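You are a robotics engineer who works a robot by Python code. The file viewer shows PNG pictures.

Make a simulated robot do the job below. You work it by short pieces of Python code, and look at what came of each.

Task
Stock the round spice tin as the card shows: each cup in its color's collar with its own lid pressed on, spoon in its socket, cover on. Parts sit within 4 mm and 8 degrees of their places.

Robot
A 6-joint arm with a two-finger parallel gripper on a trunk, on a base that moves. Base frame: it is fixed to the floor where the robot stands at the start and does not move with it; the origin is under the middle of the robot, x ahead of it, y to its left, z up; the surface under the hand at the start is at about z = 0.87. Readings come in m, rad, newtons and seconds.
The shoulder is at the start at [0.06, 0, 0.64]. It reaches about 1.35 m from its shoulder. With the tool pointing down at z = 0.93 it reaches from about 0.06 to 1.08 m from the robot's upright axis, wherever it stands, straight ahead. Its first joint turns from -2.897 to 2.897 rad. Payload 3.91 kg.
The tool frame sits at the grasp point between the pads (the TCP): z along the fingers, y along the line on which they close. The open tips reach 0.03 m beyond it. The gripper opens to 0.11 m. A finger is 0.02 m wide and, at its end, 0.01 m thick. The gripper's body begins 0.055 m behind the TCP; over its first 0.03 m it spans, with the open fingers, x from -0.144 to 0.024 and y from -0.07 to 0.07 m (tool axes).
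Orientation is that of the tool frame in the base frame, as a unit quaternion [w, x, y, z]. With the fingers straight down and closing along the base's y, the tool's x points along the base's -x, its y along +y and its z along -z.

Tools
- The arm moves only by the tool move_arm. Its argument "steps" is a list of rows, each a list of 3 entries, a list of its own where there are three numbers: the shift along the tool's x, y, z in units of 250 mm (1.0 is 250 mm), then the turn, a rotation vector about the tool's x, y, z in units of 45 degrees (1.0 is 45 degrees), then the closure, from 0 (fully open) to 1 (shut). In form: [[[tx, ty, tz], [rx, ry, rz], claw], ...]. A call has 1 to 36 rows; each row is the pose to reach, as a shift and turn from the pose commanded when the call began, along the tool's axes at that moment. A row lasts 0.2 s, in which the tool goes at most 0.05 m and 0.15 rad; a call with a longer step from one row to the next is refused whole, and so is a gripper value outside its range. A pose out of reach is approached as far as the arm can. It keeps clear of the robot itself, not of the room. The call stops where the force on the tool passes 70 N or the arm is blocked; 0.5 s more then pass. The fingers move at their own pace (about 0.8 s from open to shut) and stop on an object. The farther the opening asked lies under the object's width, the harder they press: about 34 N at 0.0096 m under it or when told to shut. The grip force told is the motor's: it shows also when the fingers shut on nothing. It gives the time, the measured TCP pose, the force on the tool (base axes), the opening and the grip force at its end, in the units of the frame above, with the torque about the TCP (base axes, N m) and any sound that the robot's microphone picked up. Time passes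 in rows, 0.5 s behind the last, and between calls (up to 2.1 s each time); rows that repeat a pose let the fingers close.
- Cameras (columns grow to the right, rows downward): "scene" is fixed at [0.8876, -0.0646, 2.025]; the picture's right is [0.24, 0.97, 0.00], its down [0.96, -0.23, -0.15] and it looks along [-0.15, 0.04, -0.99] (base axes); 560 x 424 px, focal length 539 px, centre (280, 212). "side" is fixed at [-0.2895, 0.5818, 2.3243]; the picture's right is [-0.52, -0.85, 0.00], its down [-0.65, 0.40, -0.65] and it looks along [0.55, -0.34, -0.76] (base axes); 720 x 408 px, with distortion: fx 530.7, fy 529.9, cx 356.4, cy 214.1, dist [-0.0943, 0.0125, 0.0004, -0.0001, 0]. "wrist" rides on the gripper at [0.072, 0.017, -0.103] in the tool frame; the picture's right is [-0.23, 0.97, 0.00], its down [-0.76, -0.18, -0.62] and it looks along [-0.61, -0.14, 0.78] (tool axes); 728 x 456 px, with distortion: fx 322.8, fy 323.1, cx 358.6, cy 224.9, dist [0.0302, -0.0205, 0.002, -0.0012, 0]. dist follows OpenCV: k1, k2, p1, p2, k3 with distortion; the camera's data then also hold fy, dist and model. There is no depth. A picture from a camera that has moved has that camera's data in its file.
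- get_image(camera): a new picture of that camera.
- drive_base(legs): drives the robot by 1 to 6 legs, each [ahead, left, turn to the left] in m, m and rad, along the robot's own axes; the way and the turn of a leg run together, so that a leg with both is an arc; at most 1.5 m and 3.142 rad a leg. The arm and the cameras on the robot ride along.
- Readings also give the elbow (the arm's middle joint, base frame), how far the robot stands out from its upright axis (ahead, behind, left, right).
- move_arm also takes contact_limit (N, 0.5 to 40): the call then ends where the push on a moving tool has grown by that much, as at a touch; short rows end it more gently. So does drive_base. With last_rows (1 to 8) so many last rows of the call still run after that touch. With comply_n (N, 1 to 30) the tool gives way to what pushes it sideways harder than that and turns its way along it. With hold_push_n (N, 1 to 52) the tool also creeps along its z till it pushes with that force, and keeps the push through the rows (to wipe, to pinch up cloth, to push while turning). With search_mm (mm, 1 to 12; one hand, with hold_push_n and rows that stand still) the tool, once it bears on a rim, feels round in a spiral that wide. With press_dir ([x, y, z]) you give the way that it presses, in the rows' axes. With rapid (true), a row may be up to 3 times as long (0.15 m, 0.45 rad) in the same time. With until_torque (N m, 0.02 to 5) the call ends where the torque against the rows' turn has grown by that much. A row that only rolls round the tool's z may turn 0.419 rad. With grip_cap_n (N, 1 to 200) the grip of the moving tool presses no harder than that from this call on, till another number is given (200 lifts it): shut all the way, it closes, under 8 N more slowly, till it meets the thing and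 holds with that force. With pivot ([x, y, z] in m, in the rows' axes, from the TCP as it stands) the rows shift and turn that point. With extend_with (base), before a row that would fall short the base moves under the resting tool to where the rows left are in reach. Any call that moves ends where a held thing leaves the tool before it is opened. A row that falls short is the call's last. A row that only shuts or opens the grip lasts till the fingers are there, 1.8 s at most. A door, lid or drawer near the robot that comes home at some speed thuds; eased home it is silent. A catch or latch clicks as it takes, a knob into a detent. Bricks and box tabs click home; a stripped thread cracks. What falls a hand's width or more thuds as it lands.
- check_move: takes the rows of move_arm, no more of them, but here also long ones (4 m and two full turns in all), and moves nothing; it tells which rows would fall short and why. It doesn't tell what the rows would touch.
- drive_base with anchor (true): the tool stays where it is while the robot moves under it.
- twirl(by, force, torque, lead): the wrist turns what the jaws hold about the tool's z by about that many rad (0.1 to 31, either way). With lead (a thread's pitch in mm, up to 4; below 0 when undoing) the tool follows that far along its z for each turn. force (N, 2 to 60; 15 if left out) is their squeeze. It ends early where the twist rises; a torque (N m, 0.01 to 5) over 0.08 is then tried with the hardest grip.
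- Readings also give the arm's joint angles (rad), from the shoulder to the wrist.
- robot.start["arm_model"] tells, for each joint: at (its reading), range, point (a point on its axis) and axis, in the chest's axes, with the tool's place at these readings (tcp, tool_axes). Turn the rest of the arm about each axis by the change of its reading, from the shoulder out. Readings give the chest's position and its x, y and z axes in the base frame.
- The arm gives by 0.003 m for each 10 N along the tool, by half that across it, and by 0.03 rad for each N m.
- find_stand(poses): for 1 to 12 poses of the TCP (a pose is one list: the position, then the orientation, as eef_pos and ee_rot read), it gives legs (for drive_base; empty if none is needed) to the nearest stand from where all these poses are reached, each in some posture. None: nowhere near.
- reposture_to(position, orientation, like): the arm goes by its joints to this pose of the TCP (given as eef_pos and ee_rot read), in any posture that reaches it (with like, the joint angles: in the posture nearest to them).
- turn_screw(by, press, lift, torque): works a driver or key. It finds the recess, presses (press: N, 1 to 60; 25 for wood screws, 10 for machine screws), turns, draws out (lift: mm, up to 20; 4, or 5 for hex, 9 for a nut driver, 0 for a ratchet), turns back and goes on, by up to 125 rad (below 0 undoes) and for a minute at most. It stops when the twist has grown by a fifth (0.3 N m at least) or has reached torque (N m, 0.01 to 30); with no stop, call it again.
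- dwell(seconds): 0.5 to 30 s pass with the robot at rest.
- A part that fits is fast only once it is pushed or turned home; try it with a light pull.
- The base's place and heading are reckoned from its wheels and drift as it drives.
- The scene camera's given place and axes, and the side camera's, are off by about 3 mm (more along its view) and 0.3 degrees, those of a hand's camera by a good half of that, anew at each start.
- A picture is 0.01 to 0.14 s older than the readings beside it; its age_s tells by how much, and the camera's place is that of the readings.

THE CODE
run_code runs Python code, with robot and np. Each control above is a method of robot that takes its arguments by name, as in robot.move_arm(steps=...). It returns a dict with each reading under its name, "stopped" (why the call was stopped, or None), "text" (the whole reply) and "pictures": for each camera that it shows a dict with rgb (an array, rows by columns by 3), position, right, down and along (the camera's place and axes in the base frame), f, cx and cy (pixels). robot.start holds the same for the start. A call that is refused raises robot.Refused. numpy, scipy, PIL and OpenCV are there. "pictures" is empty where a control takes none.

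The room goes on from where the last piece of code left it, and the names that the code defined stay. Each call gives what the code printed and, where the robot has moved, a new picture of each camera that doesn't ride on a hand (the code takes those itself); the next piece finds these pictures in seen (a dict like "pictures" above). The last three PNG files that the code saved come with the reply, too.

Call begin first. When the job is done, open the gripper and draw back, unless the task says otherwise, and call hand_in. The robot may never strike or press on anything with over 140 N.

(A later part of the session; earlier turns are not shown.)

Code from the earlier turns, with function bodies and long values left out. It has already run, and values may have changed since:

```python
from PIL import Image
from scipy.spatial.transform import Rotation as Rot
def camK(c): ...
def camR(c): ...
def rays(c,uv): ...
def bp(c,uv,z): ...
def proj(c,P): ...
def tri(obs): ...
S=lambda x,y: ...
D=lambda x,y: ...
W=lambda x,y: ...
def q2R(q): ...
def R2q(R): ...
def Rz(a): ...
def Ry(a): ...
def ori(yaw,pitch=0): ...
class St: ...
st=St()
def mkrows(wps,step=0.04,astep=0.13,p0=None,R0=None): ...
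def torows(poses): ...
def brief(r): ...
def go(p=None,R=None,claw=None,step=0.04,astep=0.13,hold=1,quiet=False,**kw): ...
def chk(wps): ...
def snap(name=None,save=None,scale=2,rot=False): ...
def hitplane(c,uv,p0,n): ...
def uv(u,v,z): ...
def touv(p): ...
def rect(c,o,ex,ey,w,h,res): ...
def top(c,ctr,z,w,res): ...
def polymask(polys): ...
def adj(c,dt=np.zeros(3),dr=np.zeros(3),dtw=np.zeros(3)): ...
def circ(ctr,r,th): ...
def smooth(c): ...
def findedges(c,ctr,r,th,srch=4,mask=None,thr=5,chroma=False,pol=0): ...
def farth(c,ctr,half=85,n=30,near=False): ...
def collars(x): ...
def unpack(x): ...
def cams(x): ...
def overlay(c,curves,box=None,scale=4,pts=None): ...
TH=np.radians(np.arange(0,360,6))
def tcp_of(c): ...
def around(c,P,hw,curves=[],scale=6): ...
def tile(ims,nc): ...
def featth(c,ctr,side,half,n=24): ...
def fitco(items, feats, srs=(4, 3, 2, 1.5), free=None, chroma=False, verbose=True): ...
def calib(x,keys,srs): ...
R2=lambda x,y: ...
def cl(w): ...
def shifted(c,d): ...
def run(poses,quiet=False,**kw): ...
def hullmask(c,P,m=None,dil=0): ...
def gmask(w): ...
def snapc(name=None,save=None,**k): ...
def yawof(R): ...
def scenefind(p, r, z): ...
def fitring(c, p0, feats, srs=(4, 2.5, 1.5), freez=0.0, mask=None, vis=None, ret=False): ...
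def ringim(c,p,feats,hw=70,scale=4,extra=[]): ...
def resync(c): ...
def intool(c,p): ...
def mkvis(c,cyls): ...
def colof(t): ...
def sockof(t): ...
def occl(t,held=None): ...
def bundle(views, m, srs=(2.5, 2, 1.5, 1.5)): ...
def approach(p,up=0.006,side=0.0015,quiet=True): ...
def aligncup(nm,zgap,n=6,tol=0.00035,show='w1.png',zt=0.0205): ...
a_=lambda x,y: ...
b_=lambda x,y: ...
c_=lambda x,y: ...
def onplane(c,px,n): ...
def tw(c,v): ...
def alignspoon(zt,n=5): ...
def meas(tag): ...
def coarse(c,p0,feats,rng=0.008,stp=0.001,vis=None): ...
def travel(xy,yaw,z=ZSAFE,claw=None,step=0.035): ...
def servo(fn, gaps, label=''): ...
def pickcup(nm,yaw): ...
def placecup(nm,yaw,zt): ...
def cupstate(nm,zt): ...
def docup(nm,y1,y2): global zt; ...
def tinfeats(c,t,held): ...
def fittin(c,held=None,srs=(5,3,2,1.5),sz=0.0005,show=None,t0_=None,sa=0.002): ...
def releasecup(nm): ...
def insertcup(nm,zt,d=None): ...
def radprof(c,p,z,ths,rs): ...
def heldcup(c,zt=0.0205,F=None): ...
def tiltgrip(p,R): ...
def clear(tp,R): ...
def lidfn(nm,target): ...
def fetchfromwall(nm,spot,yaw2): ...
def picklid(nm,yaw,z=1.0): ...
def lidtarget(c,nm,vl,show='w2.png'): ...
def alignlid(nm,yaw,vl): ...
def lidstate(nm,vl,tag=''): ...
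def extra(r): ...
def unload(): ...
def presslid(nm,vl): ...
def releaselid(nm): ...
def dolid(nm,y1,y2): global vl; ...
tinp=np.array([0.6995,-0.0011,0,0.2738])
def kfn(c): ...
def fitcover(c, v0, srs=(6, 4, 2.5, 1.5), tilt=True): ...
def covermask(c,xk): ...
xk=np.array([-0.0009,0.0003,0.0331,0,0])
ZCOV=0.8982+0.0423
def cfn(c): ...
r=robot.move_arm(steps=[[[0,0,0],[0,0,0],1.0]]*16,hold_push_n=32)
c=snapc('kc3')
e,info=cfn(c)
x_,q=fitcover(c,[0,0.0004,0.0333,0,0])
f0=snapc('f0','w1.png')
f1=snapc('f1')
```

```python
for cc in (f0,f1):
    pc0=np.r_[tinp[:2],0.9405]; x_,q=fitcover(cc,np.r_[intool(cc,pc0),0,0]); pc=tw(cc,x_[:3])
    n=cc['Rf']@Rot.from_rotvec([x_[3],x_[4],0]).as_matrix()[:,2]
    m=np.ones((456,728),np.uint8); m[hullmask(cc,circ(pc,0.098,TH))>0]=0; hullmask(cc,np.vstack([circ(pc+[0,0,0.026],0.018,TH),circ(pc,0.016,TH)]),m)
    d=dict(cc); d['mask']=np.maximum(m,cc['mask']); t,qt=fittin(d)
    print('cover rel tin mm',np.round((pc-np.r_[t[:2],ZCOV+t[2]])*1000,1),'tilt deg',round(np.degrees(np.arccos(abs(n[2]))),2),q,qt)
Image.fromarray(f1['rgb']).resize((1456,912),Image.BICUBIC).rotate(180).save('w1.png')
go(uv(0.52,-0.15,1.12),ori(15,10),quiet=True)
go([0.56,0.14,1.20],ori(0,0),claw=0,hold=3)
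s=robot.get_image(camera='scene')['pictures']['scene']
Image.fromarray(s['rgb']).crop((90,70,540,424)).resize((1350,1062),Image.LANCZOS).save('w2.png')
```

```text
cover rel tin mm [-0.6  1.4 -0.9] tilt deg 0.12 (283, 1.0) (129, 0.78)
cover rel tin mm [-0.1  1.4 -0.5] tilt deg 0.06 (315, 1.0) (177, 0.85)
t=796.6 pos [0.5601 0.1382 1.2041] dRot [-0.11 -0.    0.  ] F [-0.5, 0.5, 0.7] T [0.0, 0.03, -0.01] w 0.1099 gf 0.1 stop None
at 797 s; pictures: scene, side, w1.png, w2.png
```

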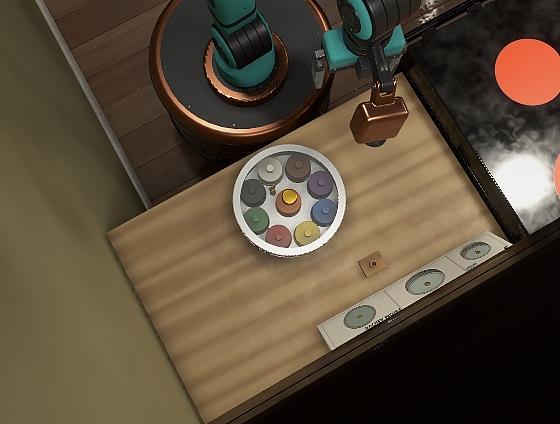

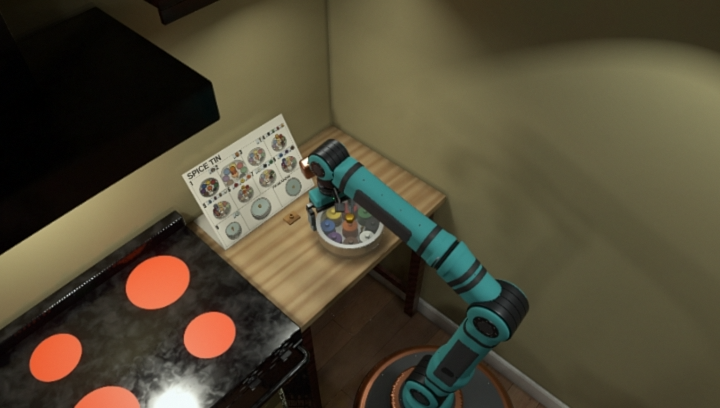

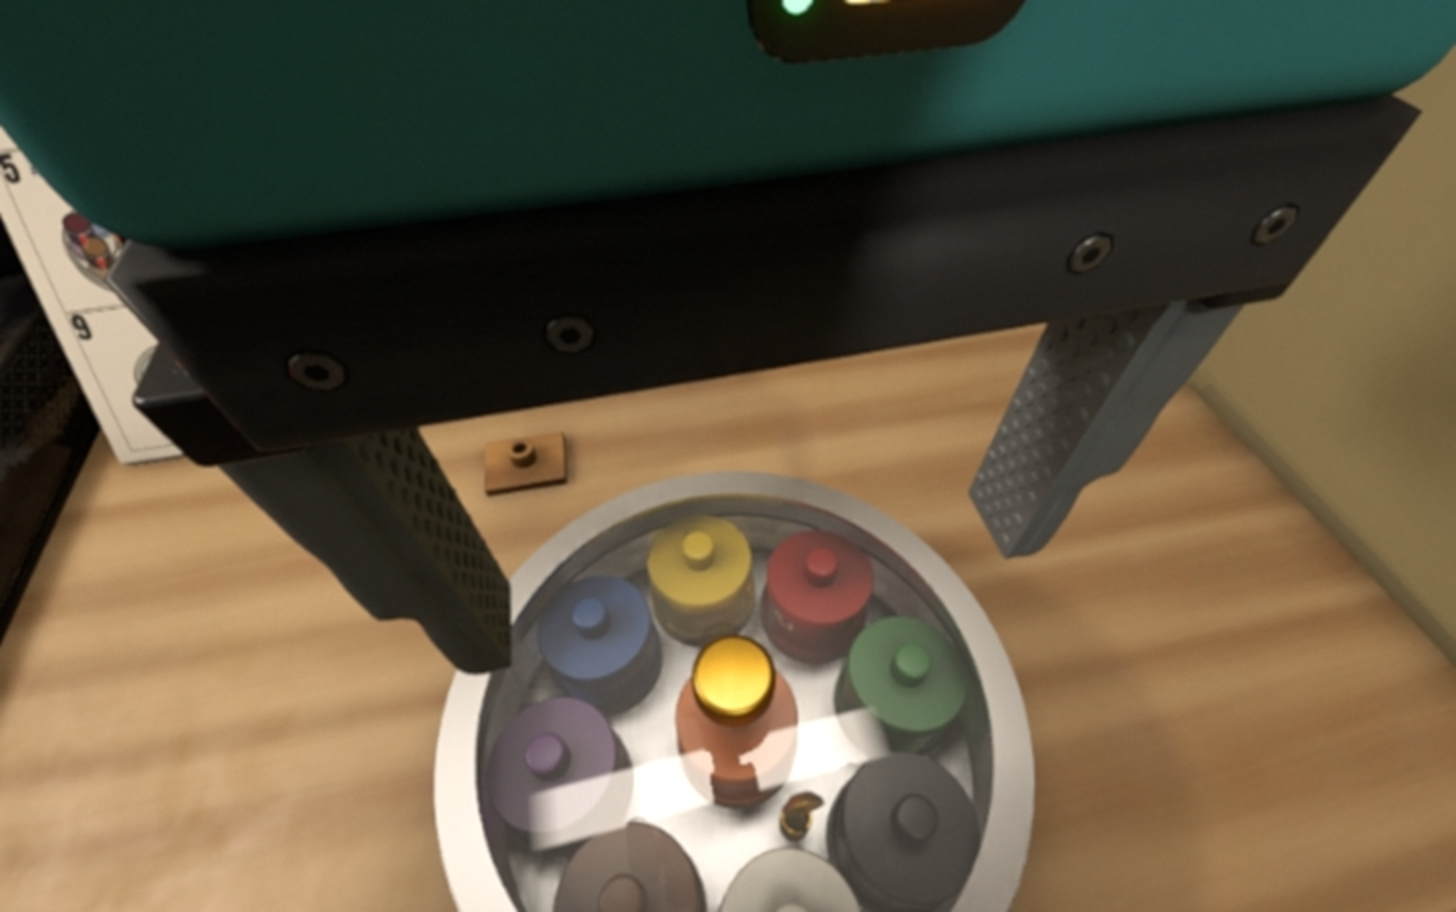

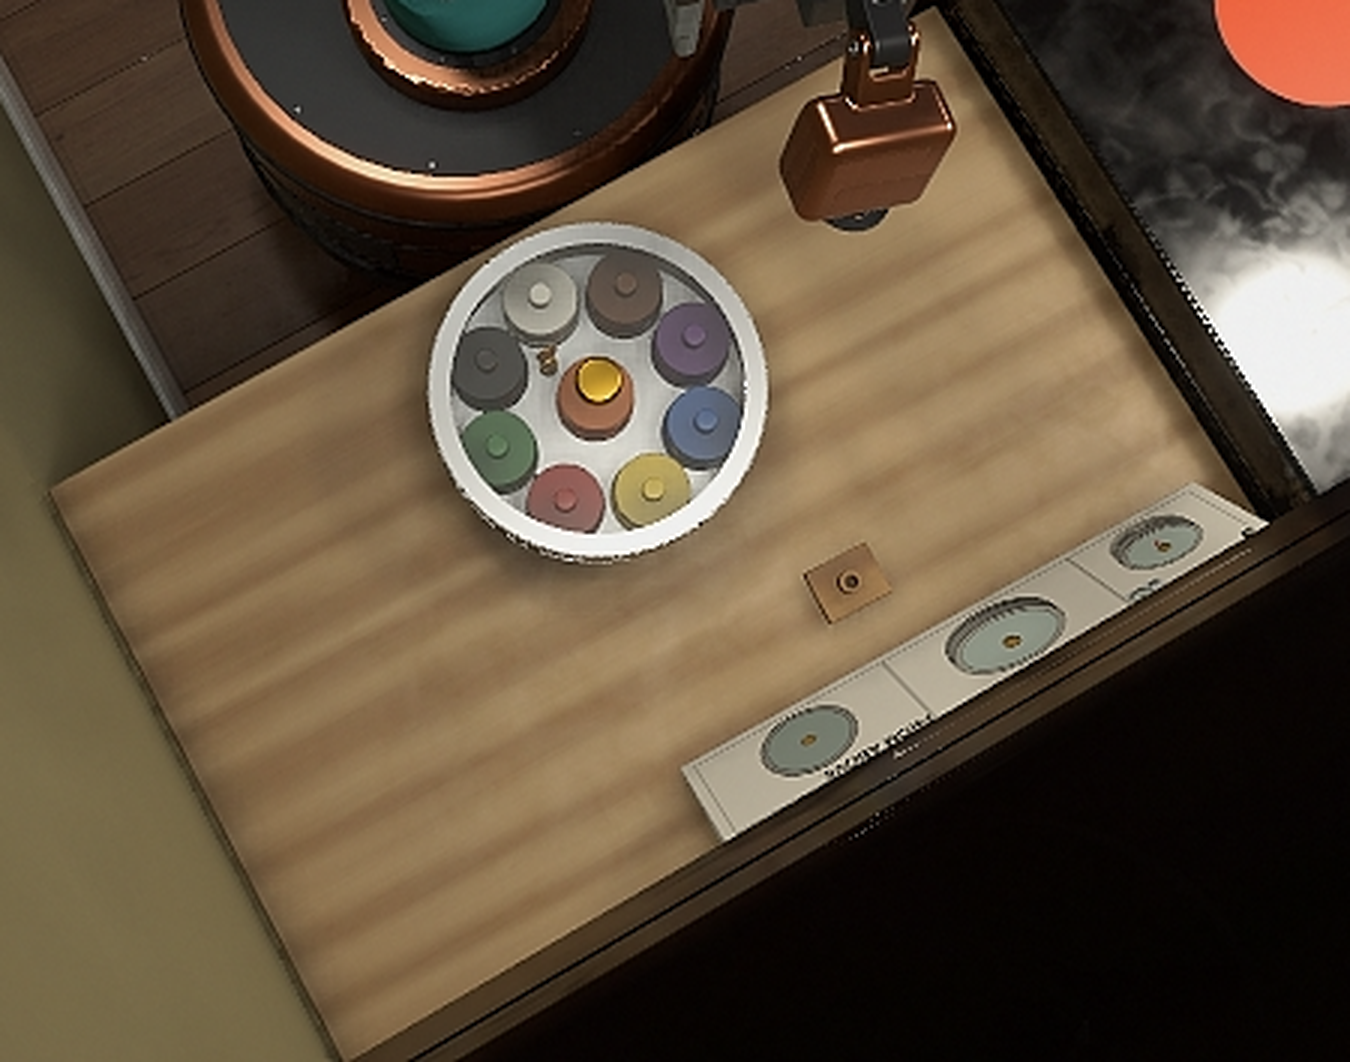

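Request:
hand_in()

```text
Handed in.
```

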